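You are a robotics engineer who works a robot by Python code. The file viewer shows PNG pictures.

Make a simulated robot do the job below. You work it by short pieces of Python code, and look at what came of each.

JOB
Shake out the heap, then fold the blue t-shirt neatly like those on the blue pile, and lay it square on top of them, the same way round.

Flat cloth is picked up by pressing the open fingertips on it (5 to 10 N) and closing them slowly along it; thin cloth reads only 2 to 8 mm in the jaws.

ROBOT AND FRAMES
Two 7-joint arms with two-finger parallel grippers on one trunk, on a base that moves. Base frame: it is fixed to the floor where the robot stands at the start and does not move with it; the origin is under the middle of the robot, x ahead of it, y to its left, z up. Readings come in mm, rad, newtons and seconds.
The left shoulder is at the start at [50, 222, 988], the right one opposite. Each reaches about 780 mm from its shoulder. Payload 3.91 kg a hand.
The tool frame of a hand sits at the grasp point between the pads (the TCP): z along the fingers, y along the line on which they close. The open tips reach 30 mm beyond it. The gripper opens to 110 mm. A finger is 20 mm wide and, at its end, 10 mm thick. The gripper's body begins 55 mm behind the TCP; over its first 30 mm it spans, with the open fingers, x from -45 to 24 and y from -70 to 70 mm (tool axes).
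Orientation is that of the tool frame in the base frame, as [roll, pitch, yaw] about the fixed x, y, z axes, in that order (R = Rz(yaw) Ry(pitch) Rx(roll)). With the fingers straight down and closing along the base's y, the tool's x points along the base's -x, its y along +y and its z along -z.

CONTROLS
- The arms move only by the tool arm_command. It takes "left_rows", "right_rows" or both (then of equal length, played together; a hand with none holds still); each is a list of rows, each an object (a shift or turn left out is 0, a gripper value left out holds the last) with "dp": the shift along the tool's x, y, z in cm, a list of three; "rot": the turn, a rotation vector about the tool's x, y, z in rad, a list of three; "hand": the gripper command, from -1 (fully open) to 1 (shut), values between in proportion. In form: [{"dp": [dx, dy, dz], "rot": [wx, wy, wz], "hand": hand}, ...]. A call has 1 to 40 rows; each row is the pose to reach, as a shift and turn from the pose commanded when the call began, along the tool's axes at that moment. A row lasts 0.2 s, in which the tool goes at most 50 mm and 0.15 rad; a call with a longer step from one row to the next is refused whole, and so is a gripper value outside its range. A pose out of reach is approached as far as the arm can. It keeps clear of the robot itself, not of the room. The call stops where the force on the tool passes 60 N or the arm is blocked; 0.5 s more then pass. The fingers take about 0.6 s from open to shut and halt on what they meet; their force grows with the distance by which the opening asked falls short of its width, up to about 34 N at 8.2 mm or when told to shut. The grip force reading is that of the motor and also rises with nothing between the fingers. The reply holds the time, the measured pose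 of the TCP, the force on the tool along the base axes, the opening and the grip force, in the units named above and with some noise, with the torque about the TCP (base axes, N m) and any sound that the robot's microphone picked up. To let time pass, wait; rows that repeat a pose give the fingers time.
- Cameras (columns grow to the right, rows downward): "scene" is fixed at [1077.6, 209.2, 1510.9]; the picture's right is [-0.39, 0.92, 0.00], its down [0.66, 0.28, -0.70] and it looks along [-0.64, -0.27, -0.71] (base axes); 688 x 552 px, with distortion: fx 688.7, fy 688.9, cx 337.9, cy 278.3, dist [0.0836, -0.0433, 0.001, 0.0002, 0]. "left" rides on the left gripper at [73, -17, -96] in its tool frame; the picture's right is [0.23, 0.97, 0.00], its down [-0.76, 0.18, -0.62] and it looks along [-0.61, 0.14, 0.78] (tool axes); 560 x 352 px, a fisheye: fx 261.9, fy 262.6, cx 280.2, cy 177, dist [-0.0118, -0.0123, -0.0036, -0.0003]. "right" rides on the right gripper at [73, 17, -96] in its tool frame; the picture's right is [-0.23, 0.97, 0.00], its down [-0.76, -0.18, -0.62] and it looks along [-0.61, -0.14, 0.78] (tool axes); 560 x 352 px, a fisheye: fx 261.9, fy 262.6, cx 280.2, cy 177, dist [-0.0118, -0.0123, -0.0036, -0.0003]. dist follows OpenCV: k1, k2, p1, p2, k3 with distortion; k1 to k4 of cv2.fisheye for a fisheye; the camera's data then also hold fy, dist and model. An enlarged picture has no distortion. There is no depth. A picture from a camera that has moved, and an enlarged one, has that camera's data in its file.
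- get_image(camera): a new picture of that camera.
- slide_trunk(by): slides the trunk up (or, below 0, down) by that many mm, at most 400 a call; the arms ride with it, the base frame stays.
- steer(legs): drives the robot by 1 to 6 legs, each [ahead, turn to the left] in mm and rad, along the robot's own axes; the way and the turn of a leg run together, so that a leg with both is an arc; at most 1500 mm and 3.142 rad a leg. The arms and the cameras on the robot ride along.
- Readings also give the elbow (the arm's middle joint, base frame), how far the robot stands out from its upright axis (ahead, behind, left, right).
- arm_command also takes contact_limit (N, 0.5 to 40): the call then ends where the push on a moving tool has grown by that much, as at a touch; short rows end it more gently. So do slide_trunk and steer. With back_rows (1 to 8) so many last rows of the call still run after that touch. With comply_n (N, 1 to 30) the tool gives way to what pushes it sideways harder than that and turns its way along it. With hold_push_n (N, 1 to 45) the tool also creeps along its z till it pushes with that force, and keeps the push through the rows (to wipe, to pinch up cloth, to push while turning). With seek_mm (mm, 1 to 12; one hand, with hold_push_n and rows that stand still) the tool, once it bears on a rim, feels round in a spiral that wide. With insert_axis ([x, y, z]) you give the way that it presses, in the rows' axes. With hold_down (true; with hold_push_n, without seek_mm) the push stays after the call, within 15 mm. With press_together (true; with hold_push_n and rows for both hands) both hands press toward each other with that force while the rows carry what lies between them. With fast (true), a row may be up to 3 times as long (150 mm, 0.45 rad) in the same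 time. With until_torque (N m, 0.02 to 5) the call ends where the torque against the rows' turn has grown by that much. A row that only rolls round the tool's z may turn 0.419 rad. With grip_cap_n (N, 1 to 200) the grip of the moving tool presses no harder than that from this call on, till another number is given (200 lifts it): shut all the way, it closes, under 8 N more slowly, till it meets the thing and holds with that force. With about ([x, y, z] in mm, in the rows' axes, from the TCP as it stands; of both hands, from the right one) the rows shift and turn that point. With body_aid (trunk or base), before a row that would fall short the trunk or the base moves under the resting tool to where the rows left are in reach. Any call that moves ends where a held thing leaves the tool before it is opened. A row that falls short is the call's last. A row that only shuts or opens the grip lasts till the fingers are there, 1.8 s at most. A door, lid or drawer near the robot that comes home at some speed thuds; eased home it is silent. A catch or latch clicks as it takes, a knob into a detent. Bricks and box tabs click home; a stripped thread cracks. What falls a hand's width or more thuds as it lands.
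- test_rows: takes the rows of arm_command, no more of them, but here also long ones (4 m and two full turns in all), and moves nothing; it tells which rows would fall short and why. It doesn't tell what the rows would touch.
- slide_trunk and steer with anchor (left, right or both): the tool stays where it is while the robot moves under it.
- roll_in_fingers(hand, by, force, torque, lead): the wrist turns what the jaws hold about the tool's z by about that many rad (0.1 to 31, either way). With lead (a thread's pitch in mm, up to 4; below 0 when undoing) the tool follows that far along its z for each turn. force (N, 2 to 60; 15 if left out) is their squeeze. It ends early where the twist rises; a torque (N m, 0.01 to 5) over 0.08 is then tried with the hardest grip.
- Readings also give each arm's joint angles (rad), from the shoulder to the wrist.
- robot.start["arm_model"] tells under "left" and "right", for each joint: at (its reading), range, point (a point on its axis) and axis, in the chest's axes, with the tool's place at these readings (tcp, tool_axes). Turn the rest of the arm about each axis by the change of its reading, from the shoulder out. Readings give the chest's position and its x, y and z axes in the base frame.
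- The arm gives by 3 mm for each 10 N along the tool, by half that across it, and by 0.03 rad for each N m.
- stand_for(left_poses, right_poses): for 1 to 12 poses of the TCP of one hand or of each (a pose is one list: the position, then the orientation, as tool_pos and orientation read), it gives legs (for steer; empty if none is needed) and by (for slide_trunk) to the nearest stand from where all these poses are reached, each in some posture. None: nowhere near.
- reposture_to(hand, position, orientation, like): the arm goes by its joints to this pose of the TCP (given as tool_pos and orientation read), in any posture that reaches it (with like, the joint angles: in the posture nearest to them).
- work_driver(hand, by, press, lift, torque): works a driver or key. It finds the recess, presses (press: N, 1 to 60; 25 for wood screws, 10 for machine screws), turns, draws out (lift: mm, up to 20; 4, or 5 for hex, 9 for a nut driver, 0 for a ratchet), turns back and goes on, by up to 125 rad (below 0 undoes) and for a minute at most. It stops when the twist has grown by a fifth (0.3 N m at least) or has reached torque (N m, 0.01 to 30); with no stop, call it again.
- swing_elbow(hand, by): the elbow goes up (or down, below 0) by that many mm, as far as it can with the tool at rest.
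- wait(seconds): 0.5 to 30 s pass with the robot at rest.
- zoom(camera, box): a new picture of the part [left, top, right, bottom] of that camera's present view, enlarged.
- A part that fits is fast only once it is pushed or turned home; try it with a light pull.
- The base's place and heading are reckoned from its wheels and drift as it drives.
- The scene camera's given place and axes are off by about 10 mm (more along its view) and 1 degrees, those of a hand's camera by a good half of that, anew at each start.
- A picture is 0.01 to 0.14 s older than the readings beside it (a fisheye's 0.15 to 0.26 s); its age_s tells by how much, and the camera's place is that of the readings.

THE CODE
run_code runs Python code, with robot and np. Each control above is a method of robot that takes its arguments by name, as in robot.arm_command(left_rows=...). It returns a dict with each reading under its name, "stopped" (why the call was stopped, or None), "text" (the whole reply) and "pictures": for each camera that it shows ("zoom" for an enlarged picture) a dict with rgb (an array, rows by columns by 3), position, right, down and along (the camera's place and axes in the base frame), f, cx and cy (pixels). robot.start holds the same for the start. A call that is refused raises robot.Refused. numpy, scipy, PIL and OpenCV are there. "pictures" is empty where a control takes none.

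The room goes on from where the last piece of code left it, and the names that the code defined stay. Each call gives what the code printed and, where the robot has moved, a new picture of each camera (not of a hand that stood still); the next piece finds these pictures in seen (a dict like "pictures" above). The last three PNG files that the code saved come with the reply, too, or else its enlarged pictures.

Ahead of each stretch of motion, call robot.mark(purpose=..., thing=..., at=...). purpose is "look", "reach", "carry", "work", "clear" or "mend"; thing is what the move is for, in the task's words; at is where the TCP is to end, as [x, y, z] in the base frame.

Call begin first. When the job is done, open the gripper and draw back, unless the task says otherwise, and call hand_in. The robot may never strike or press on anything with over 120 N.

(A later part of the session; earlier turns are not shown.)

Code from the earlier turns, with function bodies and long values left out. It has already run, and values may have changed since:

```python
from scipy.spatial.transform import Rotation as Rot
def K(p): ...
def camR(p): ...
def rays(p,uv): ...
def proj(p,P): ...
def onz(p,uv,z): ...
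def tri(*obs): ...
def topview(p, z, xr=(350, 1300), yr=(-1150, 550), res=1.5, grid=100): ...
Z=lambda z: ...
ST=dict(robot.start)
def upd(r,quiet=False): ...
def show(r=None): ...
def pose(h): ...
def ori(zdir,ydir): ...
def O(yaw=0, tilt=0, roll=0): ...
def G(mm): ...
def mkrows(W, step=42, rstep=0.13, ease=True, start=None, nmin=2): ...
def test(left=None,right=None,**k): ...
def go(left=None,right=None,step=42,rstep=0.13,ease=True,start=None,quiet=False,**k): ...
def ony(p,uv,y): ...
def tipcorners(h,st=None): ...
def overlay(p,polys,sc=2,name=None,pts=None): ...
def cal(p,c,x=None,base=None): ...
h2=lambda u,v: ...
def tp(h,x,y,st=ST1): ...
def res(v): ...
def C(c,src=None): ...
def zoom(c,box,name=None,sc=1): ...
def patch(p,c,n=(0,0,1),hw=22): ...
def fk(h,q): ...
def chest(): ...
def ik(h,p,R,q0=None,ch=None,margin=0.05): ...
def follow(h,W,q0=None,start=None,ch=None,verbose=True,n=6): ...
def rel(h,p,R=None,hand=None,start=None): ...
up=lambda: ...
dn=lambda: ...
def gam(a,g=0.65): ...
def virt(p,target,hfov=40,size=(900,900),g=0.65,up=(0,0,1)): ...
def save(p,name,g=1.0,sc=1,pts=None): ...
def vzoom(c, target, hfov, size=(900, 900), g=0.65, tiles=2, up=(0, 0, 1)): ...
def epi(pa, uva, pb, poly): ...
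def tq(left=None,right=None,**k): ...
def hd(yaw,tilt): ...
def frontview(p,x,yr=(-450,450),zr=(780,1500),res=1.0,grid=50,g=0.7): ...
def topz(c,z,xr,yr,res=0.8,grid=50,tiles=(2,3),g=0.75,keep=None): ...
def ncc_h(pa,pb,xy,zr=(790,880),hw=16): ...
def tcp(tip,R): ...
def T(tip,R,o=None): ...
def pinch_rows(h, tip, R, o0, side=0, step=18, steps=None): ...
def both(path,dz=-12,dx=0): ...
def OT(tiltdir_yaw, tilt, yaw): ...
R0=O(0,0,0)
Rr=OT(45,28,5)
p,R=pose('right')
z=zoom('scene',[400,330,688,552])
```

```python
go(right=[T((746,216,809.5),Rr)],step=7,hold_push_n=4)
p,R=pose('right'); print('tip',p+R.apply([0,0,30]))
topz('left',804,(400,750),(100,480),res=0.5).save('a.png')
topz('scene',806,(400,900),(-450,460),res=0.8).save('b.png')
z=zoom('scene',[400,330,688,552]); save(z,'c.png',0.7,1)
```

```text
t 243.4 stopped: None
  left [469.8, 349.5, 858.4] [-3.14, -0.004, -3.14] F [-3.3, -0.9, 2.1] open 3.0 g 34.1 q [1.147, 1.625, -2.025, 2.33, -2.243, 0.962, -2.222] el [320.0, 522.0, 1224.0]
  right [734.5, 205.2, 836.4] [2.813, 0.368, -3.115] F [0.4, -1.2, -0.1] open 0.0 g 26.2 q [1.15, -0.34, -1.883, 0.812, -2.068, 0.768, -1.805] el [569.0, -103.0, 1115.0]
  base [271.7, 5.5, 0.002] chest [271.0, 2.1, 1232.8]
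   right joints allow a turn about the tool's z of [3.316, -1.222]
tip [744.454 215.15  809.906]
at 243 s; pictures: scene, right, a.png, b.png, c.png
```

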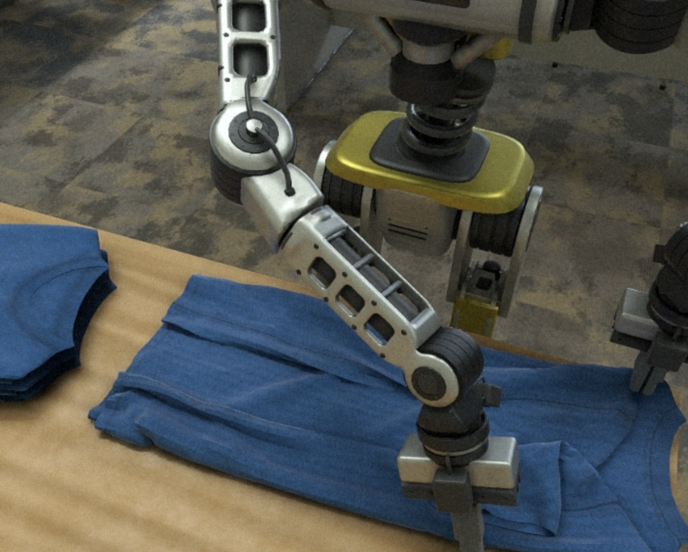

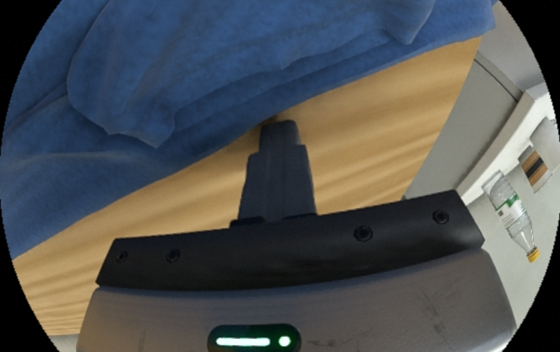

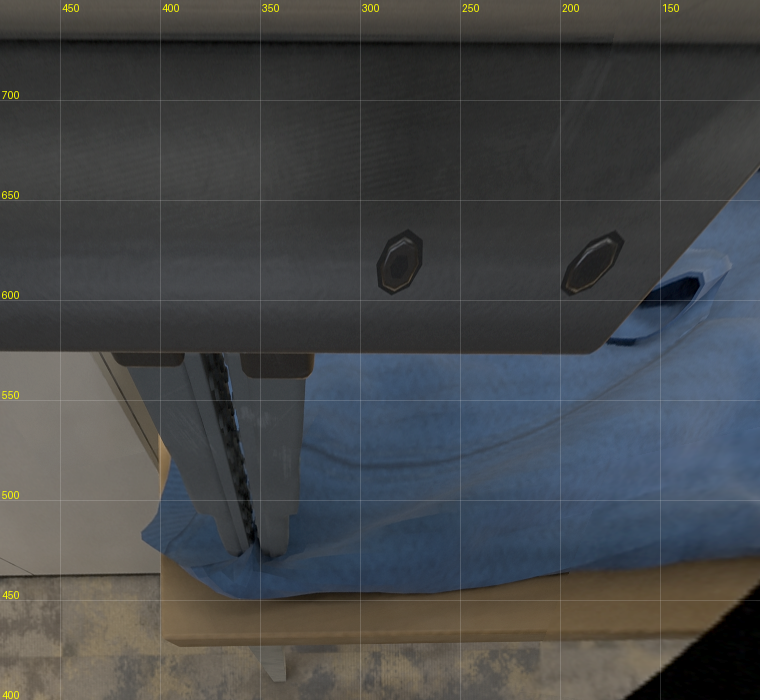

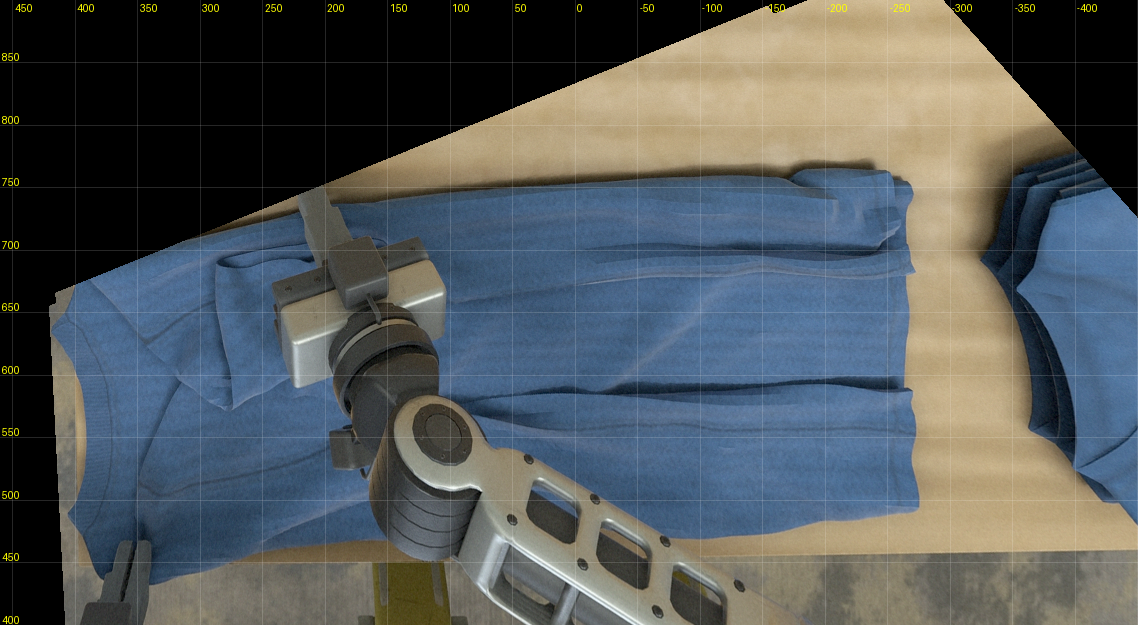

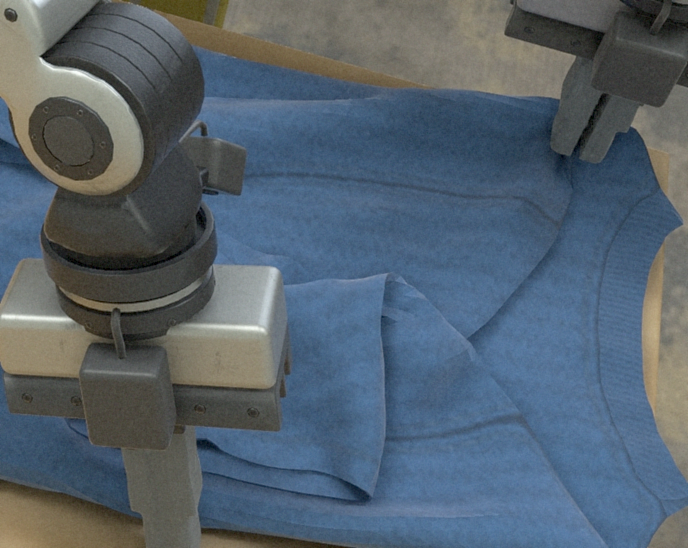

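```python
robot.mark(purpose='mend',thing='blue t-shirt',at=tcp(np.array([722,215,809.]),Rr).round().tolist())
go(right=[T((742,215,830),Rr),T((726,215,832),Rr),T((722,215,817),Rr)],step=16,quiet=True)
f0=ST['right_force'] if 'right_force' in ST else None
go(right=[T((722,215,800),Rr)],step=3,ease=False,contact_limit=5,quiet=True)
r=upd(robot.arm_command(right_rows=[{'dp':[0,0,0]}]*3,hold_push_n=7,hold_down=True))
p,R=pose('right'); print('tip',p+R.apply([0,0,30]),f0)
print(tq(left=[T((447,350,822),R0)]))
robot.mark(purpose='mend',thing='blue t-shirt',at=tcp(np.array([447,350,822.]),R0).round().tolist())
go(left=[T((447,350,822),R0)],step=8)
topz('left',804,(380,700),(100,480),res=0.5).save('a.png')
topz('scene',806,(400,900),(-450,460),res=0.8).save('b.png')
z=zoom('scene',[400,330,688,552]); save(z,'c.png',0.7,1)
```

```text
t 247.6 stopped: None
  left [469.5, 349.3, 858.5] [3.142, -0.004, -3.14] F [-3.3, -0.5, 2.5] open 3.0 g 33.7 q [1.147, 1.625, -2.026, 2.328, -2.244, 0.96, -2.222] el [320.0, 522.0, 1224.0]
  right [713.2, 205.7, 835.5] [2.817, 0.365, -3.124] F [0.7, -1.9, 5.0] open 0.0 g 26.1 q [1.161, -0.318, -1.911, 0.92, -2.131, 0.799, -1.676] el [572.0, -110.0, 1116.0]
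  base [271.7, 5.5, 0.002] chest [270.5, 1.7, 1232.8]
   left_mean force [-3.33, -0.5, 2.46]
   right_mean force [0.5, -1.78, 4.14]
   right_still pressing with 7
   right joints allow a turn about the tool's z of [3.665, -1.396]
tip [723.179 215.445 808.94 ] None
2 OK
t 249.1 stopped: None
  left [447.4, 349.6, 852.0] [-3.14, -0.004, -3.14] F [0.1, -1.1, 1.5] open 3.0 g 34.3 q [1.098, 1.656, -2.063, 2.354, -2.334, 0.918, -2.182] el [310.0, 522.0, 1228.0]
  right [713.5, 206.1, 835.5] [2.815, 0.363, -3.124] F [1.1, -2.7, 6.1] open 0.0 g 26.0 q [1.161, -0.319, -1.909, 0.918, -2.129, 0.798, -1.679] el [572.0, -109.0, 1116.0]
  base [271.7, 5.5, 0.002] chest [270.5, 1.7, 1232.8]
   right_still pressing with 7
   left joints allow a turn about the tool's z of [0.698, -5.236]
at 249 s; pictures: scene, right, left, a.png, b.png, c.png
```

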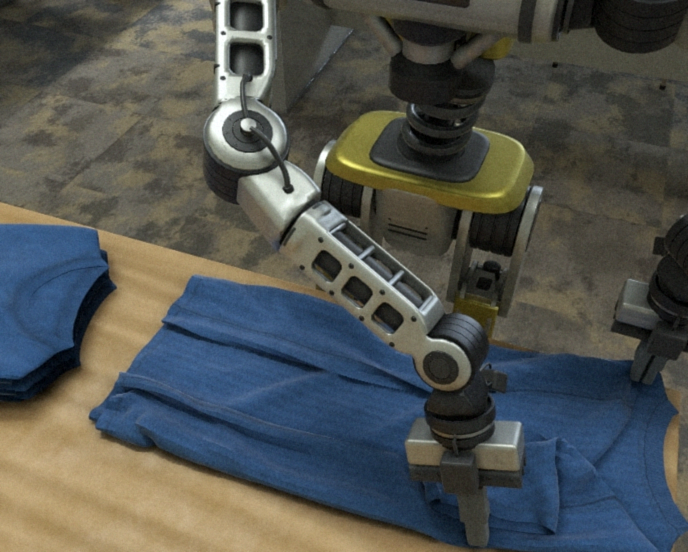

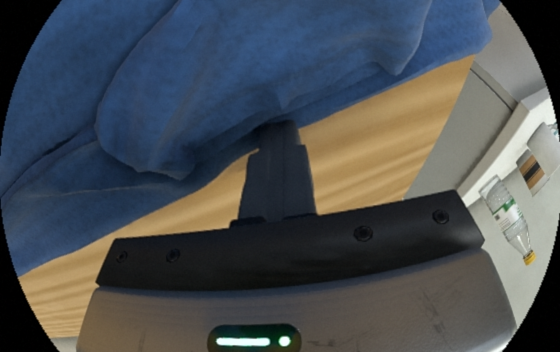

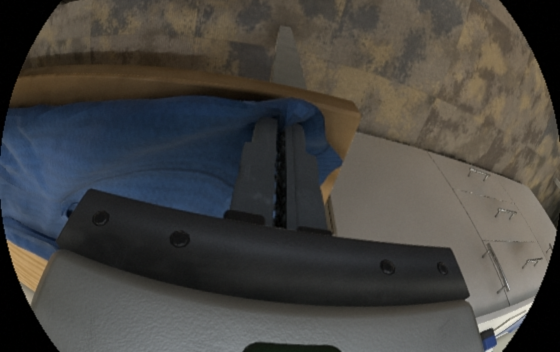

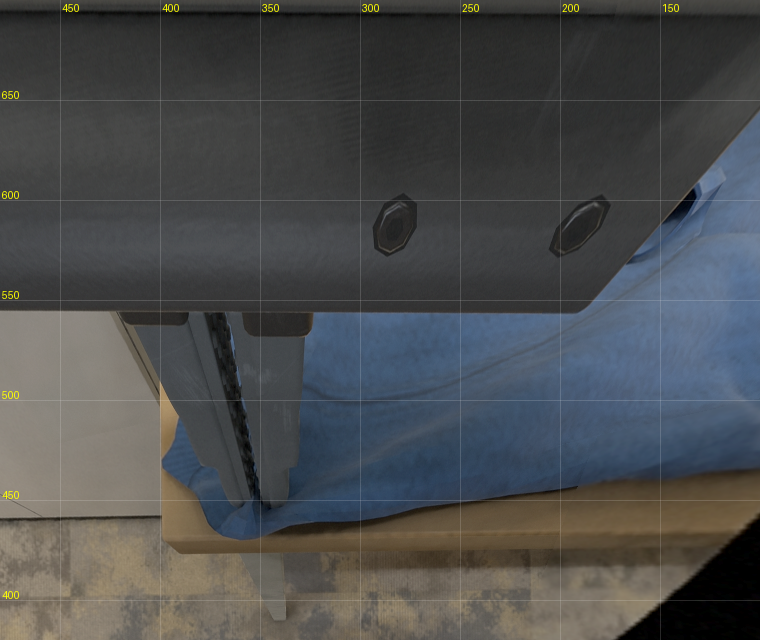

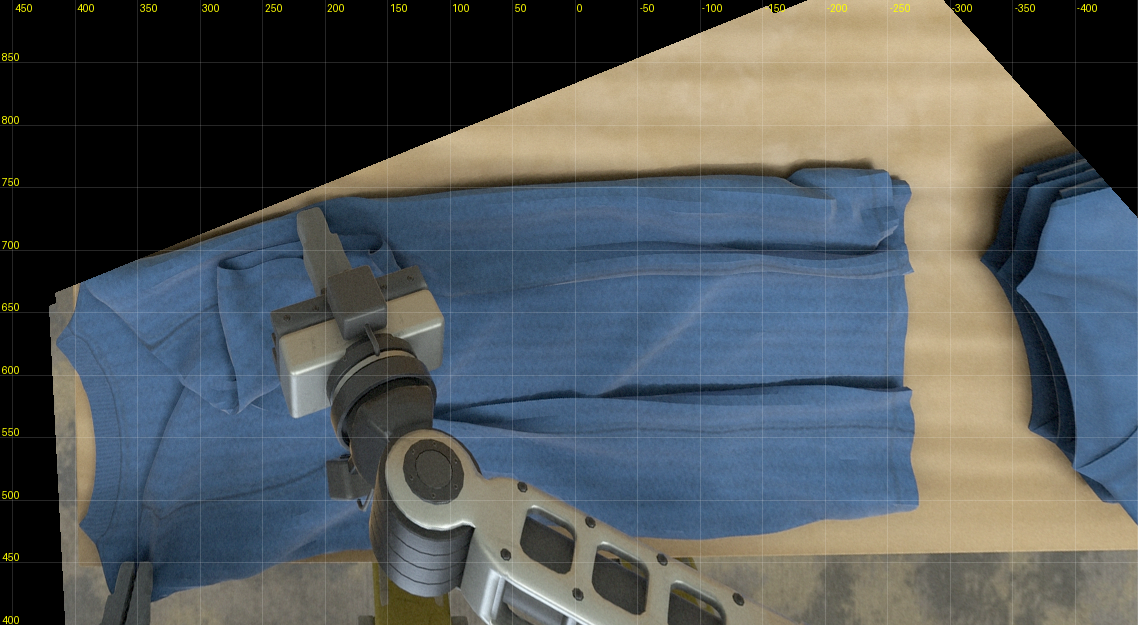

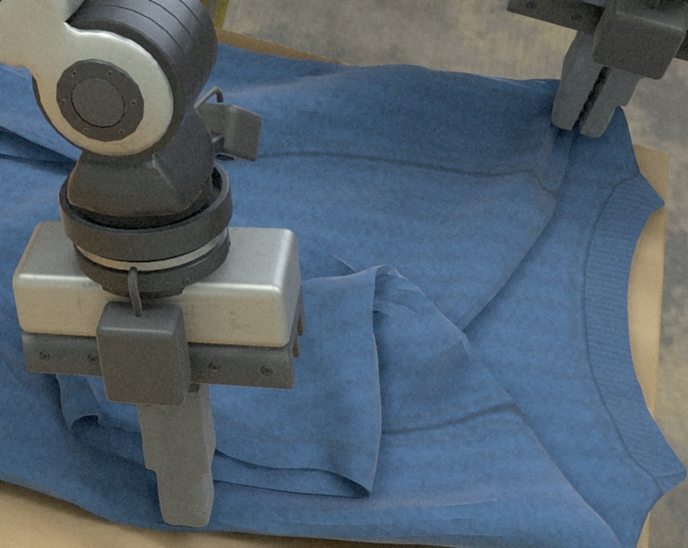

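```python
z=zoom('scene',[290,60,560,345]); save(z,'a.png',0.6,1); print(z['rgb'].shape)
s=cal(robot.get_image(camera='scene')['pictures']['scene'],'scene')
for zz in (900,850,800,750,700,650,600): print(zz,proj(s,np.array([[271,2,zz]])).round(), proj(z,np.array([[271,2,zz]])).round())
```

```text
(548, 688, 3)
900 [[422. 179.]] [[339. 228.]]
850 [[419. 205.]] [[334. 278.]]
800 [[417. 230.]] [[330. 325.]]
750 [[415. 253.]] [[326. 369.]]
700 [[413. 274.]] [[322. 411.]]
650 [[411. 294.]] [[318. 450.]]
600 [[409. 313.]] [[315. 486.]]
at 249 s; pictures: a.png
```

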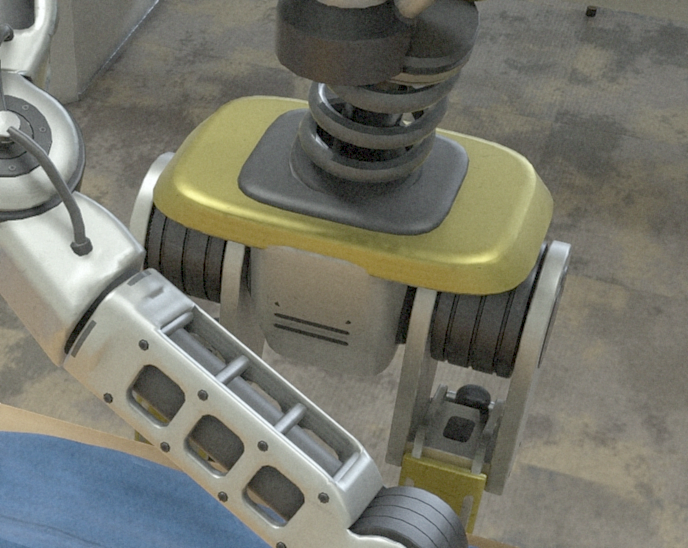

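```python
print(onz(z,np.array([(155,205),(250,100),(552,215),(505,292),(352,168)]),935).round())
for yy in (165,178):
    print(yy,ony(z,np.array([(565,245),(530,330),(510,400),(495,490),(487,478),(470,545)]),yy).round())
print(ony(z,np.array([(403,453),(390,460),(397,490)]),95).round())
```

```text
[[ 339. -122.  935.]
 [ 180. -105.  935.]
 [ 244.  154.  935.]
 [ 343.  141.  935.]
 [ 241.    0.  935.]]
165 [[185. 165. 867.]
 [379. 165. 938.]
 [416. 165. 907.]
 [340. 165. 736.]
 [464. 165. 879.]
 [479. 165. 827.]]
178 [[ 474.  178. 1083.]
 [ 605.  178. 1131.]
 [ 630.  178. 1110.]
 [ 579.  178.  995.]
 [ 663.  178. 1091.]
 [ 673.  178. 1056.]]
[[379.  95. 791.]
 [432.  95. 836.]
 [380.  95. 749.]]
at 249 s; pictures: none, as the robot has not moved
```

```python
def pre(w,base,cur=None):
    # waypoint given for a future stand -> same arm pose at the present stand
    cur=cur or ST['robot x, y, heading']
    Rb=Rot.from_euler('z',base[2]); Rc=Rot.from_euler('z',cur[2]); D=Rc*Rb.inv()
    p=D.apply(np.array(w[0])-np.array([base[0],base[1],0]))+np.array([cur[0],cur[1],0])
    return (p,D*w[1])+tuple(w[2:])
def arc(base,a,t):
    x,y,h=base
    if abs(t)<1e-6: return (x+a*np.cos(h),y+a*np.sin(h),h)
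    r=a/t; return (x+r*(np.sin(h+t)-np.sin(h)),y-r*(np.cos(h+t)-np.cos(h)),h+t)
B1=arc(ST['robot x, y, heading'],-20,np.radians(-23)); print(B1)
RLh=O(180,0,0); RRh=O(0,0,0)
def P1(tip,R,o=None): return pre(T(tip,R,o),B1)
WL=[T((449,350,865),R0,30),T((540,270,925),O(45,0,0)),T((600,80,925),O(120,0,0)),P1((512,-245,915),RLh,46)]
WR=[T((722,215,850),Rr,0),T((740,170,905),OT(45,22,8)),T((790,70,925),OT(30,10,15)),P1((735,-245,915),RRh,46)]
print([w[0].round() for w in WL],[w[0].round() for w in WR])
print(tq(left=WL,right=WR,rstep=0.145))
print(tq(left=WL+[P1((512,-250,801),RLh),P1((512,-255,950),RLh),P1((512,-235,1130),RLh),P1((505,-130,1110),RLh)],right=WR+[P1((735,-250,801),RRh),P1((735,-255,950),RRh),P1((735,-235,1130),RRh),P1((728,-130,1110),RRh)],rstep=0.145))
```

```text
(np.float64(252.22494845300005), np.float64(9.421698104482973), np.float64(-0.3994257279586958))
[array([449., 350., 895.]), array([540., 270., 955.]), array([600.,  80., 955.]), array([ 610., -127.,  945.])] [array([712., 205., 876.]), array([732., 162., 933.]), array([785.,  67., 955.]), array([816., -40., 945.])]
27 left hand would fall short: row 24, 25, 26, 27 (row 24: joint 7 at its end (1 is at the shoulder); short by 5.0 mm and 1.536 rad; the last pose is in reach with the trunk
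40 left hand would fall short: row 24, 25, 26, 27, 28, 29, 30, 31, 32, 33, 34, 35, 36, 37, 38, 39, 40 (row 24: joint 7 at its end (1 is at the shoulder); short by 5.0 mm and
at 249 s; pictures: scene
```

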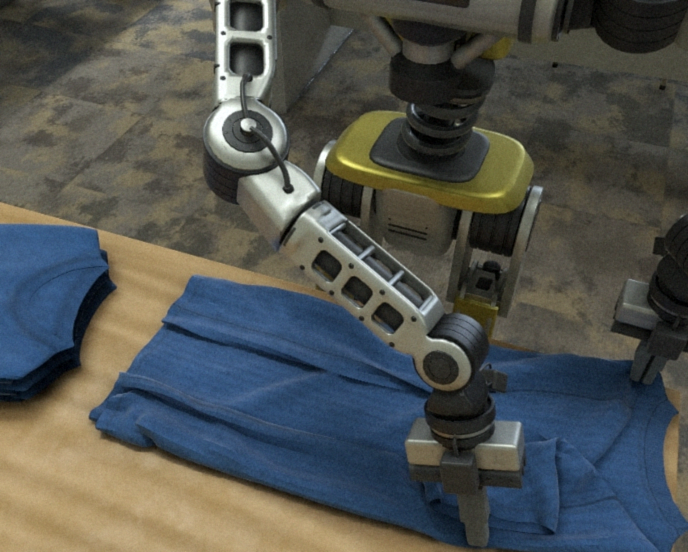

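```python
def chb(base,z=1233): return (np.array([base[0],base[1]-3.5,z]),Rot.from_euler('z',base[2]))
def yawrange(h,base,tip,lh=0,t=0,q0=None):
    # world yaw range of the hand at that place
    R=OT(lh,t,np.degrees(base[2])+(60 if h=='left' else -60)); q,e,pts=ik(h,tcp(np.array(tip,float),R),R,q0=q0 if q0 is not None else [1.5,0.8,-1.7,1.9,-1.5,1.4,-1.0],ch=chb(base))
    R2=OT(lh,t,np.degrees(base[2])+(70 if h=='left' else -50)); q2,e2,_=ik(h,tcp(np.array(tip,float),R2),R2,q0=q,ch=chb(base))
    sg=np.sign(q2[6]-q[6]); y0=np.degrees(base[2])+(60 if h=='left' else -60)
    a,b=sorted([y0+sg*np.degrees(3.0-q[6]),y0+sg*np.degrees(-3.0-q[6])])
    return round(a),round(b),round(e,1),q.round(2)
d=np.radians
print('hem L',yawrange('left',B1,(512,-250,802)))
print('hem L top',yawrange('left',B1,(512,-235,1130)))
B2=(252,9,0)
print('top L B2',yawrange('left',B2,(505,-130,1110)))
print('collar L',yawrange('left',B2,(495,40,802)))
print('collar R',yawrange('right',B2,(720,40,802)))
for B in ((235,-300,d(-50)),(240,-400,d(-25)),(255,-500,0)):
    print(B)
    print('  L td',yawrange('left',B,(820,-620,1180),-72,30)); print('  L end',yawrange('left',B,(740,-345,875),-72,45))
    print('  R td',yawrange('right',B,(610,-685,1180),-72,30)); print('  R end',yawrange('right',B,(525,-412,875),-72,45))
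```

```text
hem L (-103, 241, 0.0, array([ 1.18, -0.23, -1.88,  1.2 , -1.87,  1.25, -0.55]))
hem L top (-107, 236, 0.0, array([ 1.89, -0.12, -1.5 ,  1.48, -1.26,  1.63, -0.48]))
top L B2 (-99, 244, 0.0, array([ 1.9 , -0.19, -1.49,  1.67, -1.24,  1.55, -0.22]))
collar L (-96, 248, 0.0, array([ 1.06,  0.37, -1.89,  2.03, -2.24,  1.38, -0.28]))
collar R (-289, 55, 0.0, array([ 1.24, -0.03, -1.83,  0.99, -1.73,  1.19, -1.  ]))
(235, -300, np.float64(-0.8726646259971648))
  L td (-74, 270, 0.0, array([ 1.82,  0.77, -1.5 ,  1.3 , -1.55,  1.33, -1.54]))
  L end (-103, 241, 0.1, array([ 1.73,  1.76, -2.52,  2.1 , -2.66,  0.18, -1.03]))
  R td (-332, 11, 0.0, array([ 1.98, -0.06, -1.66,  1.19, -1.67,  1.64, -0.88]))
  R end (-296, 48, 48.9, array([ 0.86, -0.35, -1.88,  1.52, -2.81,  1.96, -0.24]))
(240, -400, np.float64(-0.4363323129985824))
  L td (-61, 283, 0.0, array([ 1.78,  0.36, -1.46,  1.11, -1.45,  1.3 , -1.32]))
  L end (-30, 314, 0.0, array([ 1.09,  1.36, -1.75,  1.9 , -1.43,  0.25, -1.86]))
  R td (-301, 42, 0.0, array([ 2.04,  0.32, -1.65,  1.73, -1.56,  1.87, -0.78]))
  R end (-264, 79, 70.4, array([ 1.1 , -0.35, -1.95,  1.53, -2.27,  1.96, -0.13]))
(255, -500, 0)
  L td (-43, 301, 0.0, array([ 1.78, -0.04, -1.41,  0.83, -1.33,  1.33, -1.21]))
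  L end (-4, 340, 0.0, array([ 0.97,  0.95, -1.4 ,  1.56, -1.22,  0.69, -1.88]))
  R td (-271, 72, 0.0, array([ 2.19,  0.55, -1.73,  2.06, -1.26,  1.96, -0.69]))
  R end (-246, 98, 67.7, array([ 1.18, -0.35, -1.92,  1.4 , -1.93,  1.96, -0.24]))
at 249 s; pictures: none, as the robot has not moved
```

```python
_mk0=mkrows if '_mk0' not in globals() else _mk0
def mkrows(*a,**k):
    out=_mk0(*a,**k)
    for rows in out.values():
        prev=np.zeros(3)
        for r in rows:
            v=np.array(r['rot']); n=np.linalg.norm(v)
            if n>1.0:
                w=v-2*np.pi*v/n
                if np.linalg.norm(w-prev)<np.linalg.norm(v-prev): v=w
            r['rot']=v.round(5).tolist(); prev=v
    return out
print(tq(left=WL,right=WR,rstep=0.145))
rows=mkrows({'left':WL,'right':WR},rstep=0.145); print([r['rot'] for r in rows['left_rows'][-6:]])
print(tq(left=WL+[P1((512,-250,801),RLh),P1((512,-255,950),RLh),P1((512,-235,1130),RLh),P1((505,-130,1110),RLh)],right=WR+[P1((735,-250,801),RRh),P1((735,-255,950),RRh),P1((735,-235,1130),RRh),P1((728,-130,1110),RRh)],rstep=0.145))
```

```text
27 OK
[[0.00555, -0.00299, -2.90964], [0.00599, -0.0027, -3.05161], [0.00645, -0.00238, -3.19358], [0.00693, -0.002, -3.33555], [0.00742, -0.00159, -3.47753], [0.00766, -0.00138, -3.54141]]
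40 OK
at 249 s; pictures: scene
```

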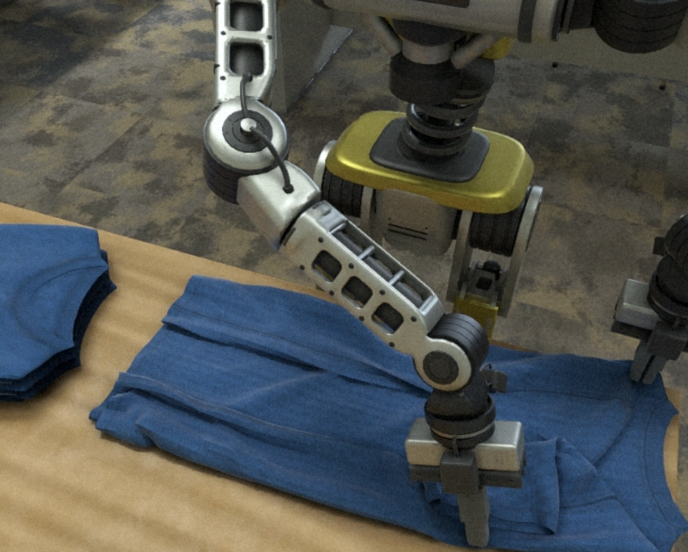

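```python
robot.mark(purpose='clear',thing='blue t-shirt',at=[475,335,935])
go(left=[T((448,352,820),R0,14),T((448,353,823),R0,30),T((450,352,855),R0,36),T((475,335,905),R0,40)],
   right=[T((723,215.4,809),Rr),T((724,215,815),Rr),T((727,213,850),Rr),T((738,185,900),Rr)],step=22,quiet=True)
print(ST['left_opening'])
topz('left',804,(380,700),(100,480),res=0.5).save('a.png')
topz('scene',806,(400,900),(-450,460),res=0.8).save('b.png')
z=zoom('scene',[400,330,688,552]); save(z,'c.png',0.7,1)
```

```text
40.0
at 251 s; pictures: scene, right, left, a.png, b.png, c.png
```

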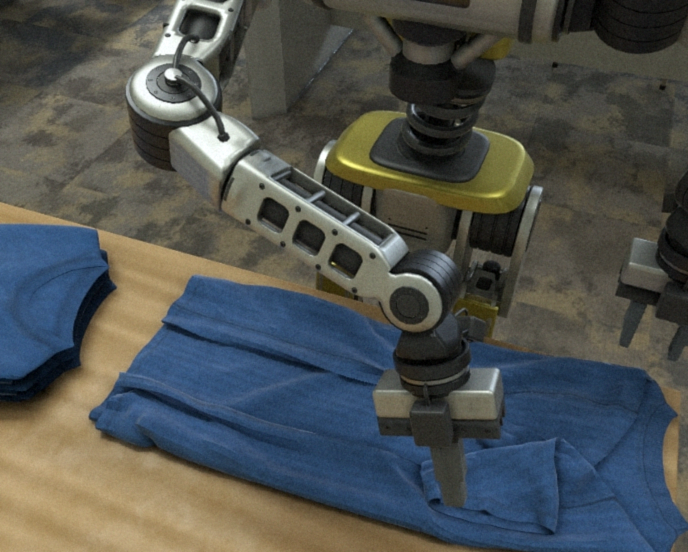

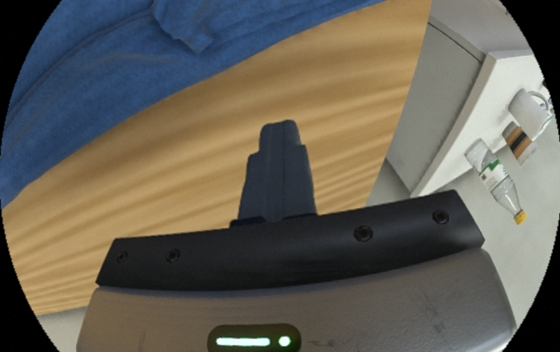

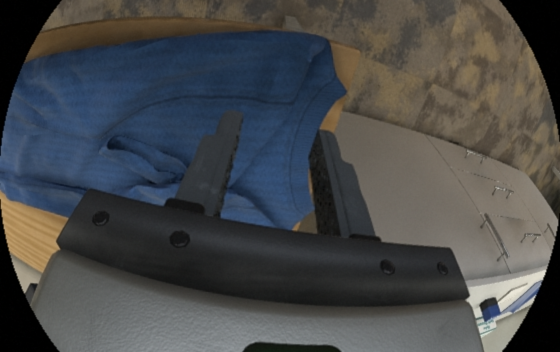

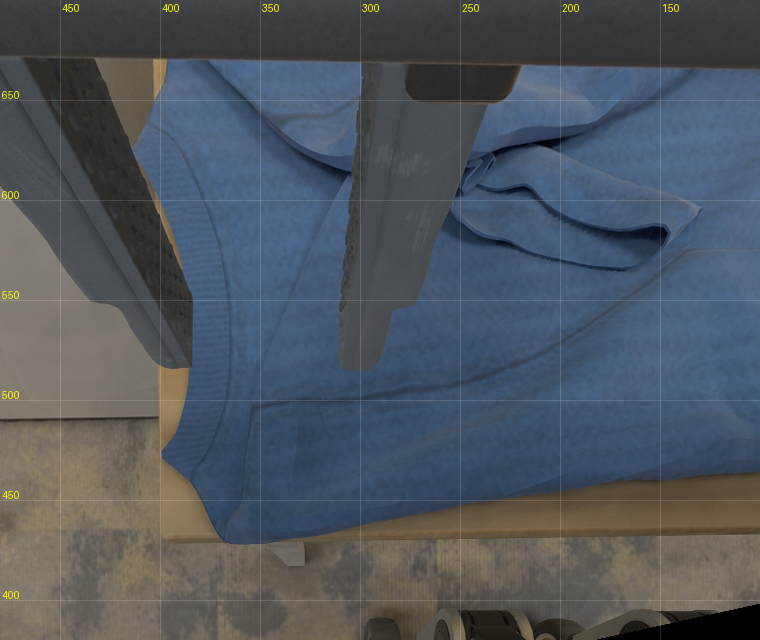

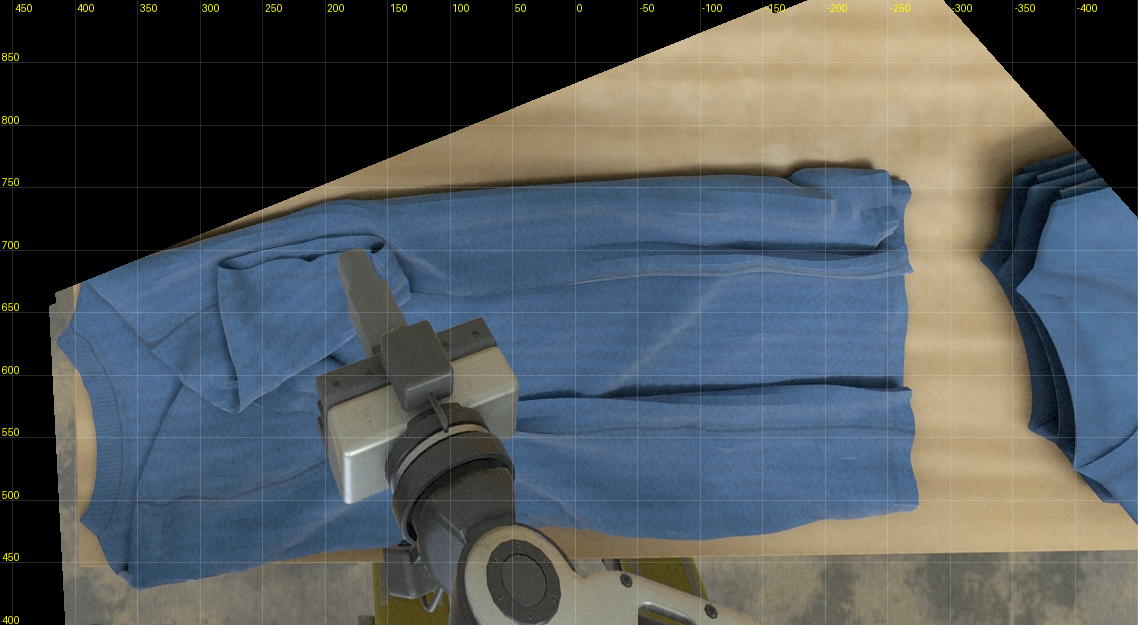

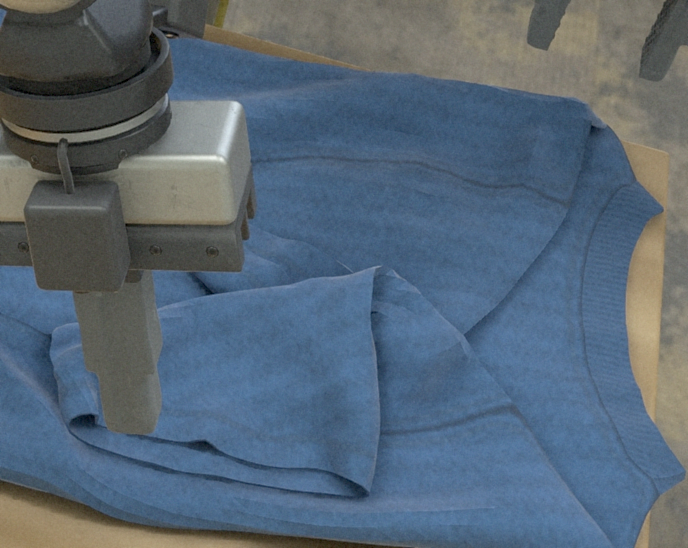

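```python
WL=[T((545,260,925),O(45,0,0),46),T((600,80,925),O(120,0,0)),P1((512,-245,905),RLh,46)]
WR=[T((760,140,915),OT(45,22,8),10),T((795,60,925),OT(30,10,15),30),P1((735,-245,905),RRh,46)]
print(tq(left=WL,right=WR,rstep=0.145))
robot.mark(purpose='reach',thing='blue t-shirt',at=[512,-245,935])
go(left=WL,right=WR,rstep=0.145,quiet=True)
r=upd(robot.steer(legs=[[-20,float(np.radians(-23))]]))
topz('left',804,(420,640),(-380,-120),res=0.3).save('a.png')
topz('right',804,(620,840),(-380,-120),res=0.3).save('b.png')
topz('scene',806,(400,900),(-450,460),res=0.8).save('c.png')
```

```text
26 OK
t 258.6 stopped: None
  left [515.0, -245.4, 937.1] [3.142, 0.002, 0.009] F [-0.3, 0.2, 1.6] open 45.9 g 0.2 q [1.14, -0.152, -1.487, 1.431, -2.012, 1.649, 1.953] el [603.0, 29.0, 1113.0]
  right [738.3, -243.0, 935.4] [-3.142, 0.005, -3.135] F [-1.9, -2.4, 1.4] open 45.1 g 0.1 q [1.447, 0.124, -1.758, 0.967, -1.562, 1.332, -2.691] el [477.0, -348.0, 1192.0]
  base [251.4, 9.2, -0.392] chest [251.4, 5.6, 1232.7]
at 259 s; pictures: scene, right, left, a.png, b.png, c.png
```

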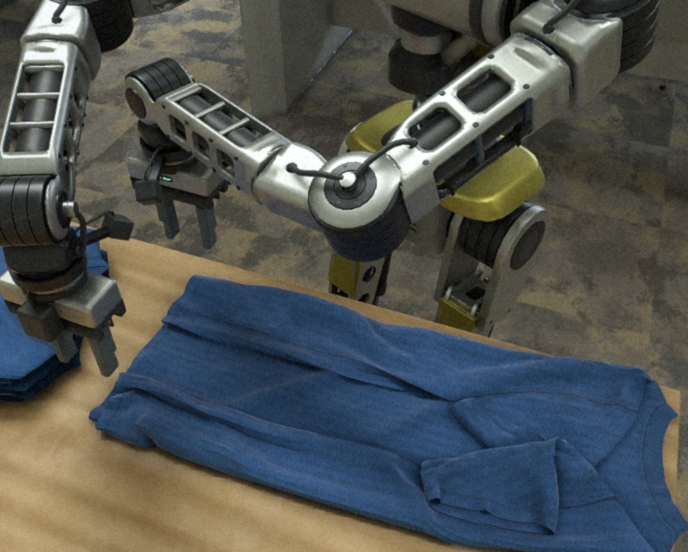

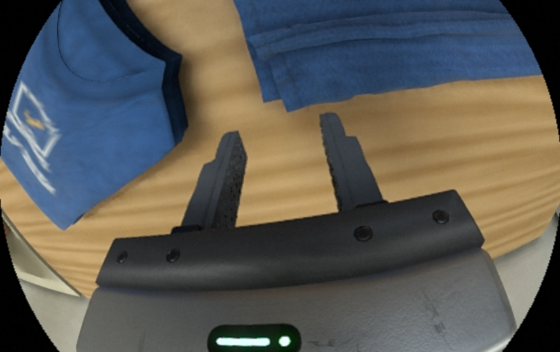

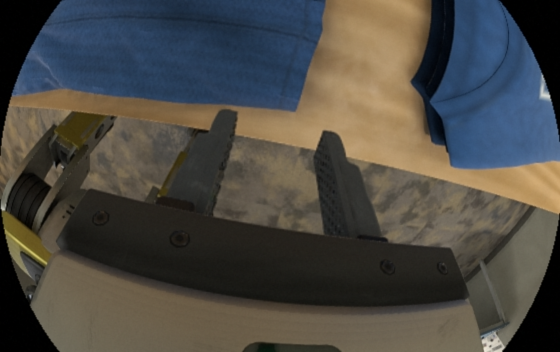

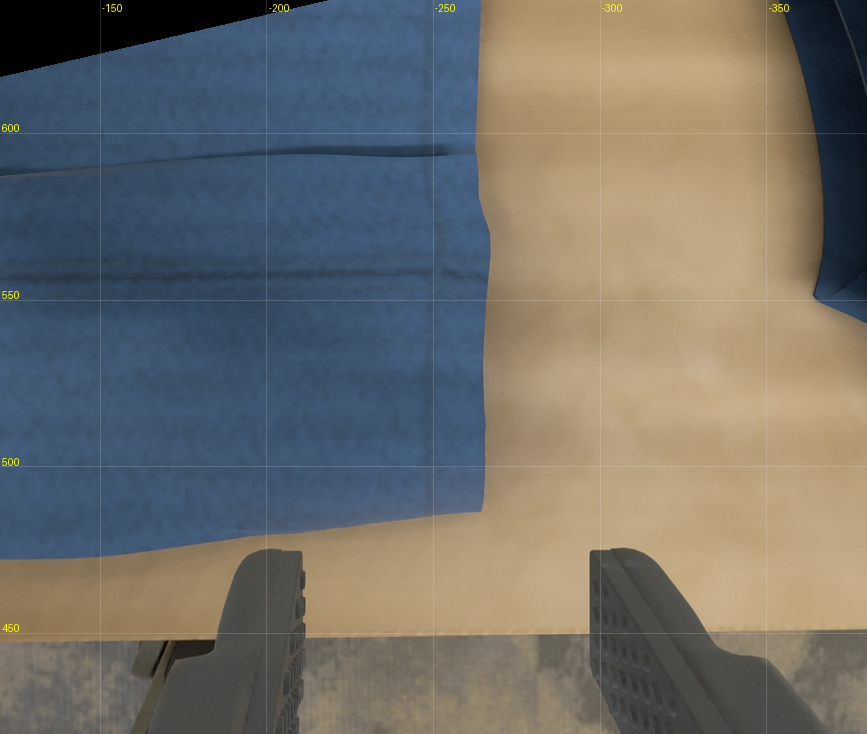

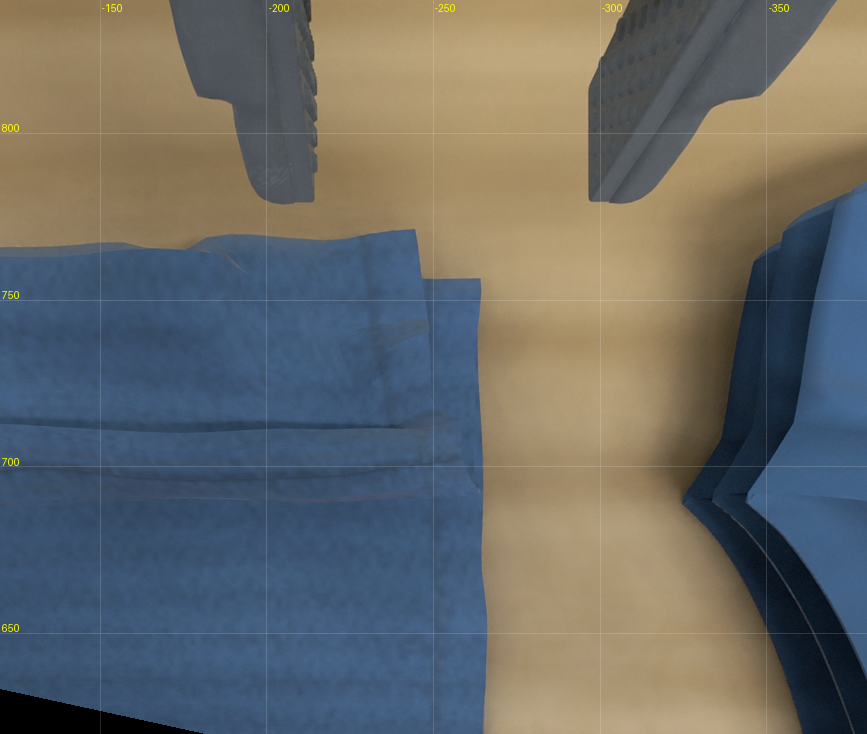

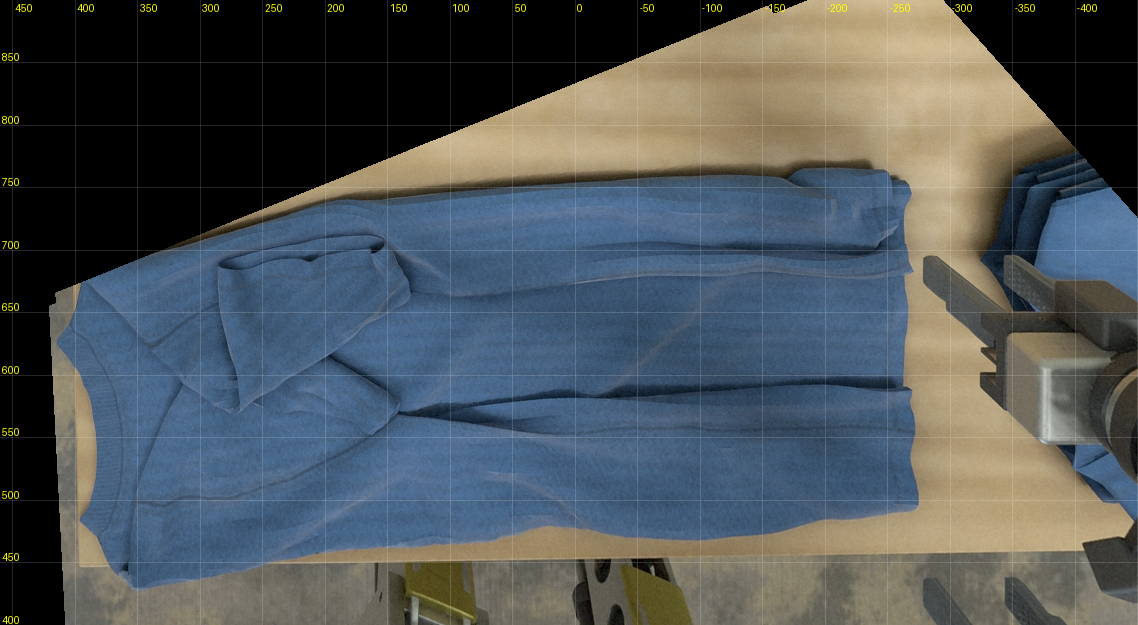

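```python
RLp=OT(90,3,180); RRp=OT(90,3,0)
print(RLp.apply([0,0,1]),RRp.apply([0,0,1]))
tl=np.array([508,-243.5,812.]); tr=np.array([737,-242.5,812.])
print(tq(left=[T(tl,RLp,50),T(tl-[0,23,12],RLp)],right=[T(tr,RRp,50),T(tr-[0,23,12],RRp)]))
robot.mark(purpose='reach',thing='blue t-shirt',at=[508,-266,832])
go(left=[T(tl,RLp,50)],right=[T(tr,RRp,50)],step=30,quiet=True)
go(left=[T(tl-[0,0,15],RLp)],right=[T(tr-[0,0,15],RRp)],step=3,ease=False,contact_limit=5)
def tip(h):
    p,R=pose(h); return p+R.apply([0,0,30])
print(tip('left'),tip('right'))
```

```text
[ 0.     0.052 -0.999] [ 0.     0.052 -0.999]
4 OK
t 262.0 stopped: stopped in row 6 (left hand): the force on the tool changed by as much as was asked; the commanded pose now lies on the row's line, as far along as the tool got
  left [507.4, -245.5, 833.0] [-3.088, -0.002, 0.0] F [-0.9, 0.7, 3.2] open 48.8 g 0.0 q [0.993, -0.222, -1.639, 1.175, -2.105, 1.475, 1.854] el [571.0, 21.0, 1075.0]
  right [737.1, -244.6, 833.0] [3.082, -0.002, 3.14] F [0.9, -1.1, 3.2] open 51.1 g 0.1 q [1.236, 0.01, -1.761, 0.649, -1.566, 1.175, -2.88] el [476.0, -312.0, 1130.9]
  base [251.3, 9.2, -0.394] chest [251.0, 6.1, 1232.6]
   left joints allow a turn about the tool's z of [4.887, -1.396]
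   right joints allow a turn about the tool's z of [5.76, 0.0]
   stopped in row 6 (left hand) the force on the tool changed by as much as was asked; the commanded pose now lies on the row's line, as far along as the tool got
[ 507.46  -243.893  803.043] [ 737.043 -242.813  803.053]
at 262 s; pictures: scene, right, left
```

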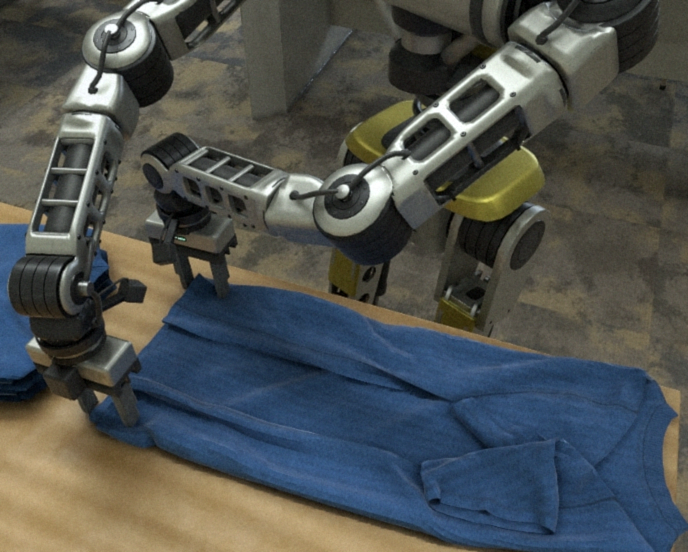

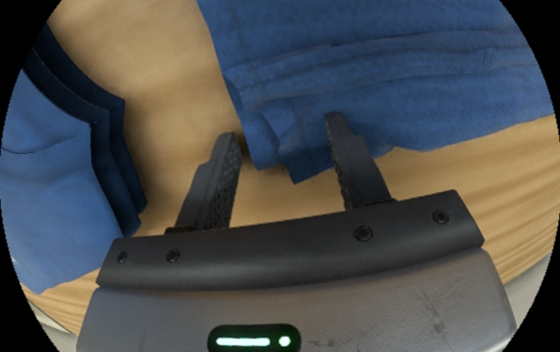

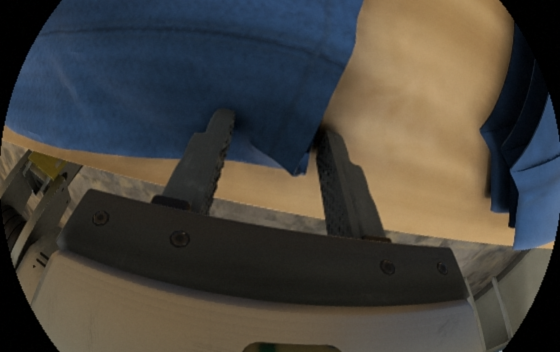

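```python
def close_rows(h,o0,outer,os_):
    # outer: unit vector (base) toward the finger that stays put; the tip keeps its height
    p,R=pose(h); rows=[]
    for o in os_: rows.append(rel(h,p+np.array(outer)*(o0-max(o,5))/2,R,o))
    return rows
os_=[44,38,32,26,20,14,0,0,0]
r=upd(robot.arm_command(left_rows=close_rows('left',50,[0,-1,0],os_),right_rows=close_rows('right',50,[0,-1,0],os_),hold_push_n=6),True)
print(tip('left'),tip('right'),ST['left_opening'],ST['right_opening'])
robot.mark(purpose='work',thing='blue t-shirt',at=[508,-262,890])
go(left=[T((508,-262,860),RLp)],right=[T((737,-262,860),RRp)],step=20)
v=vzoom('left',tip('left')-[0,-20,25],75,size=(800,650)); save(v,'a.png',1.0,1)
v=vzoom('right',tip('right')-[0,-20,25],75,size=(800,650)); save(v,'b.png',1.0,1)
z=zoom('scene',[40,230,300,460]); save(z,'c.png',0.7,1)
```

```text
[ 507.397 -265.193  803.343] [ 737.579 -264.473  803.35 ] 5.2 6.7
t 266.1 stopped: None
  left [507.5, -264.4, 887.9] [-3.091, 0.002, 0.002] F [-0.4, 0.2, 0.7] open 4.8 g 6.0 q [1.082, -0.264, -1.566, 1.199, -2.042, 1.571, 1.871] el [576.0, 6.0, 1100.0]
  right [736.1, -263.6, 886.7] [3.094, -0.002, 3.142] F [-0.6, -0.3, -0.5] open 5.9 g 5.9 q [1.346, 0.127, -1.749, 0.846, -1.559, 1.255, -2.808] el [471.0, -347.0, 1163.0]
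  base [251.3, 9.2, -0.394] chest [251.4, 5.8, 1232.7]
   left joints allow a turn about the tool's z of [4.887, -1.222]
   right joints allow a turn about the tool's z of [5.76, -0.175]
at 266 s; pictures: scene, right, left, a.png, b.png, c.png
```

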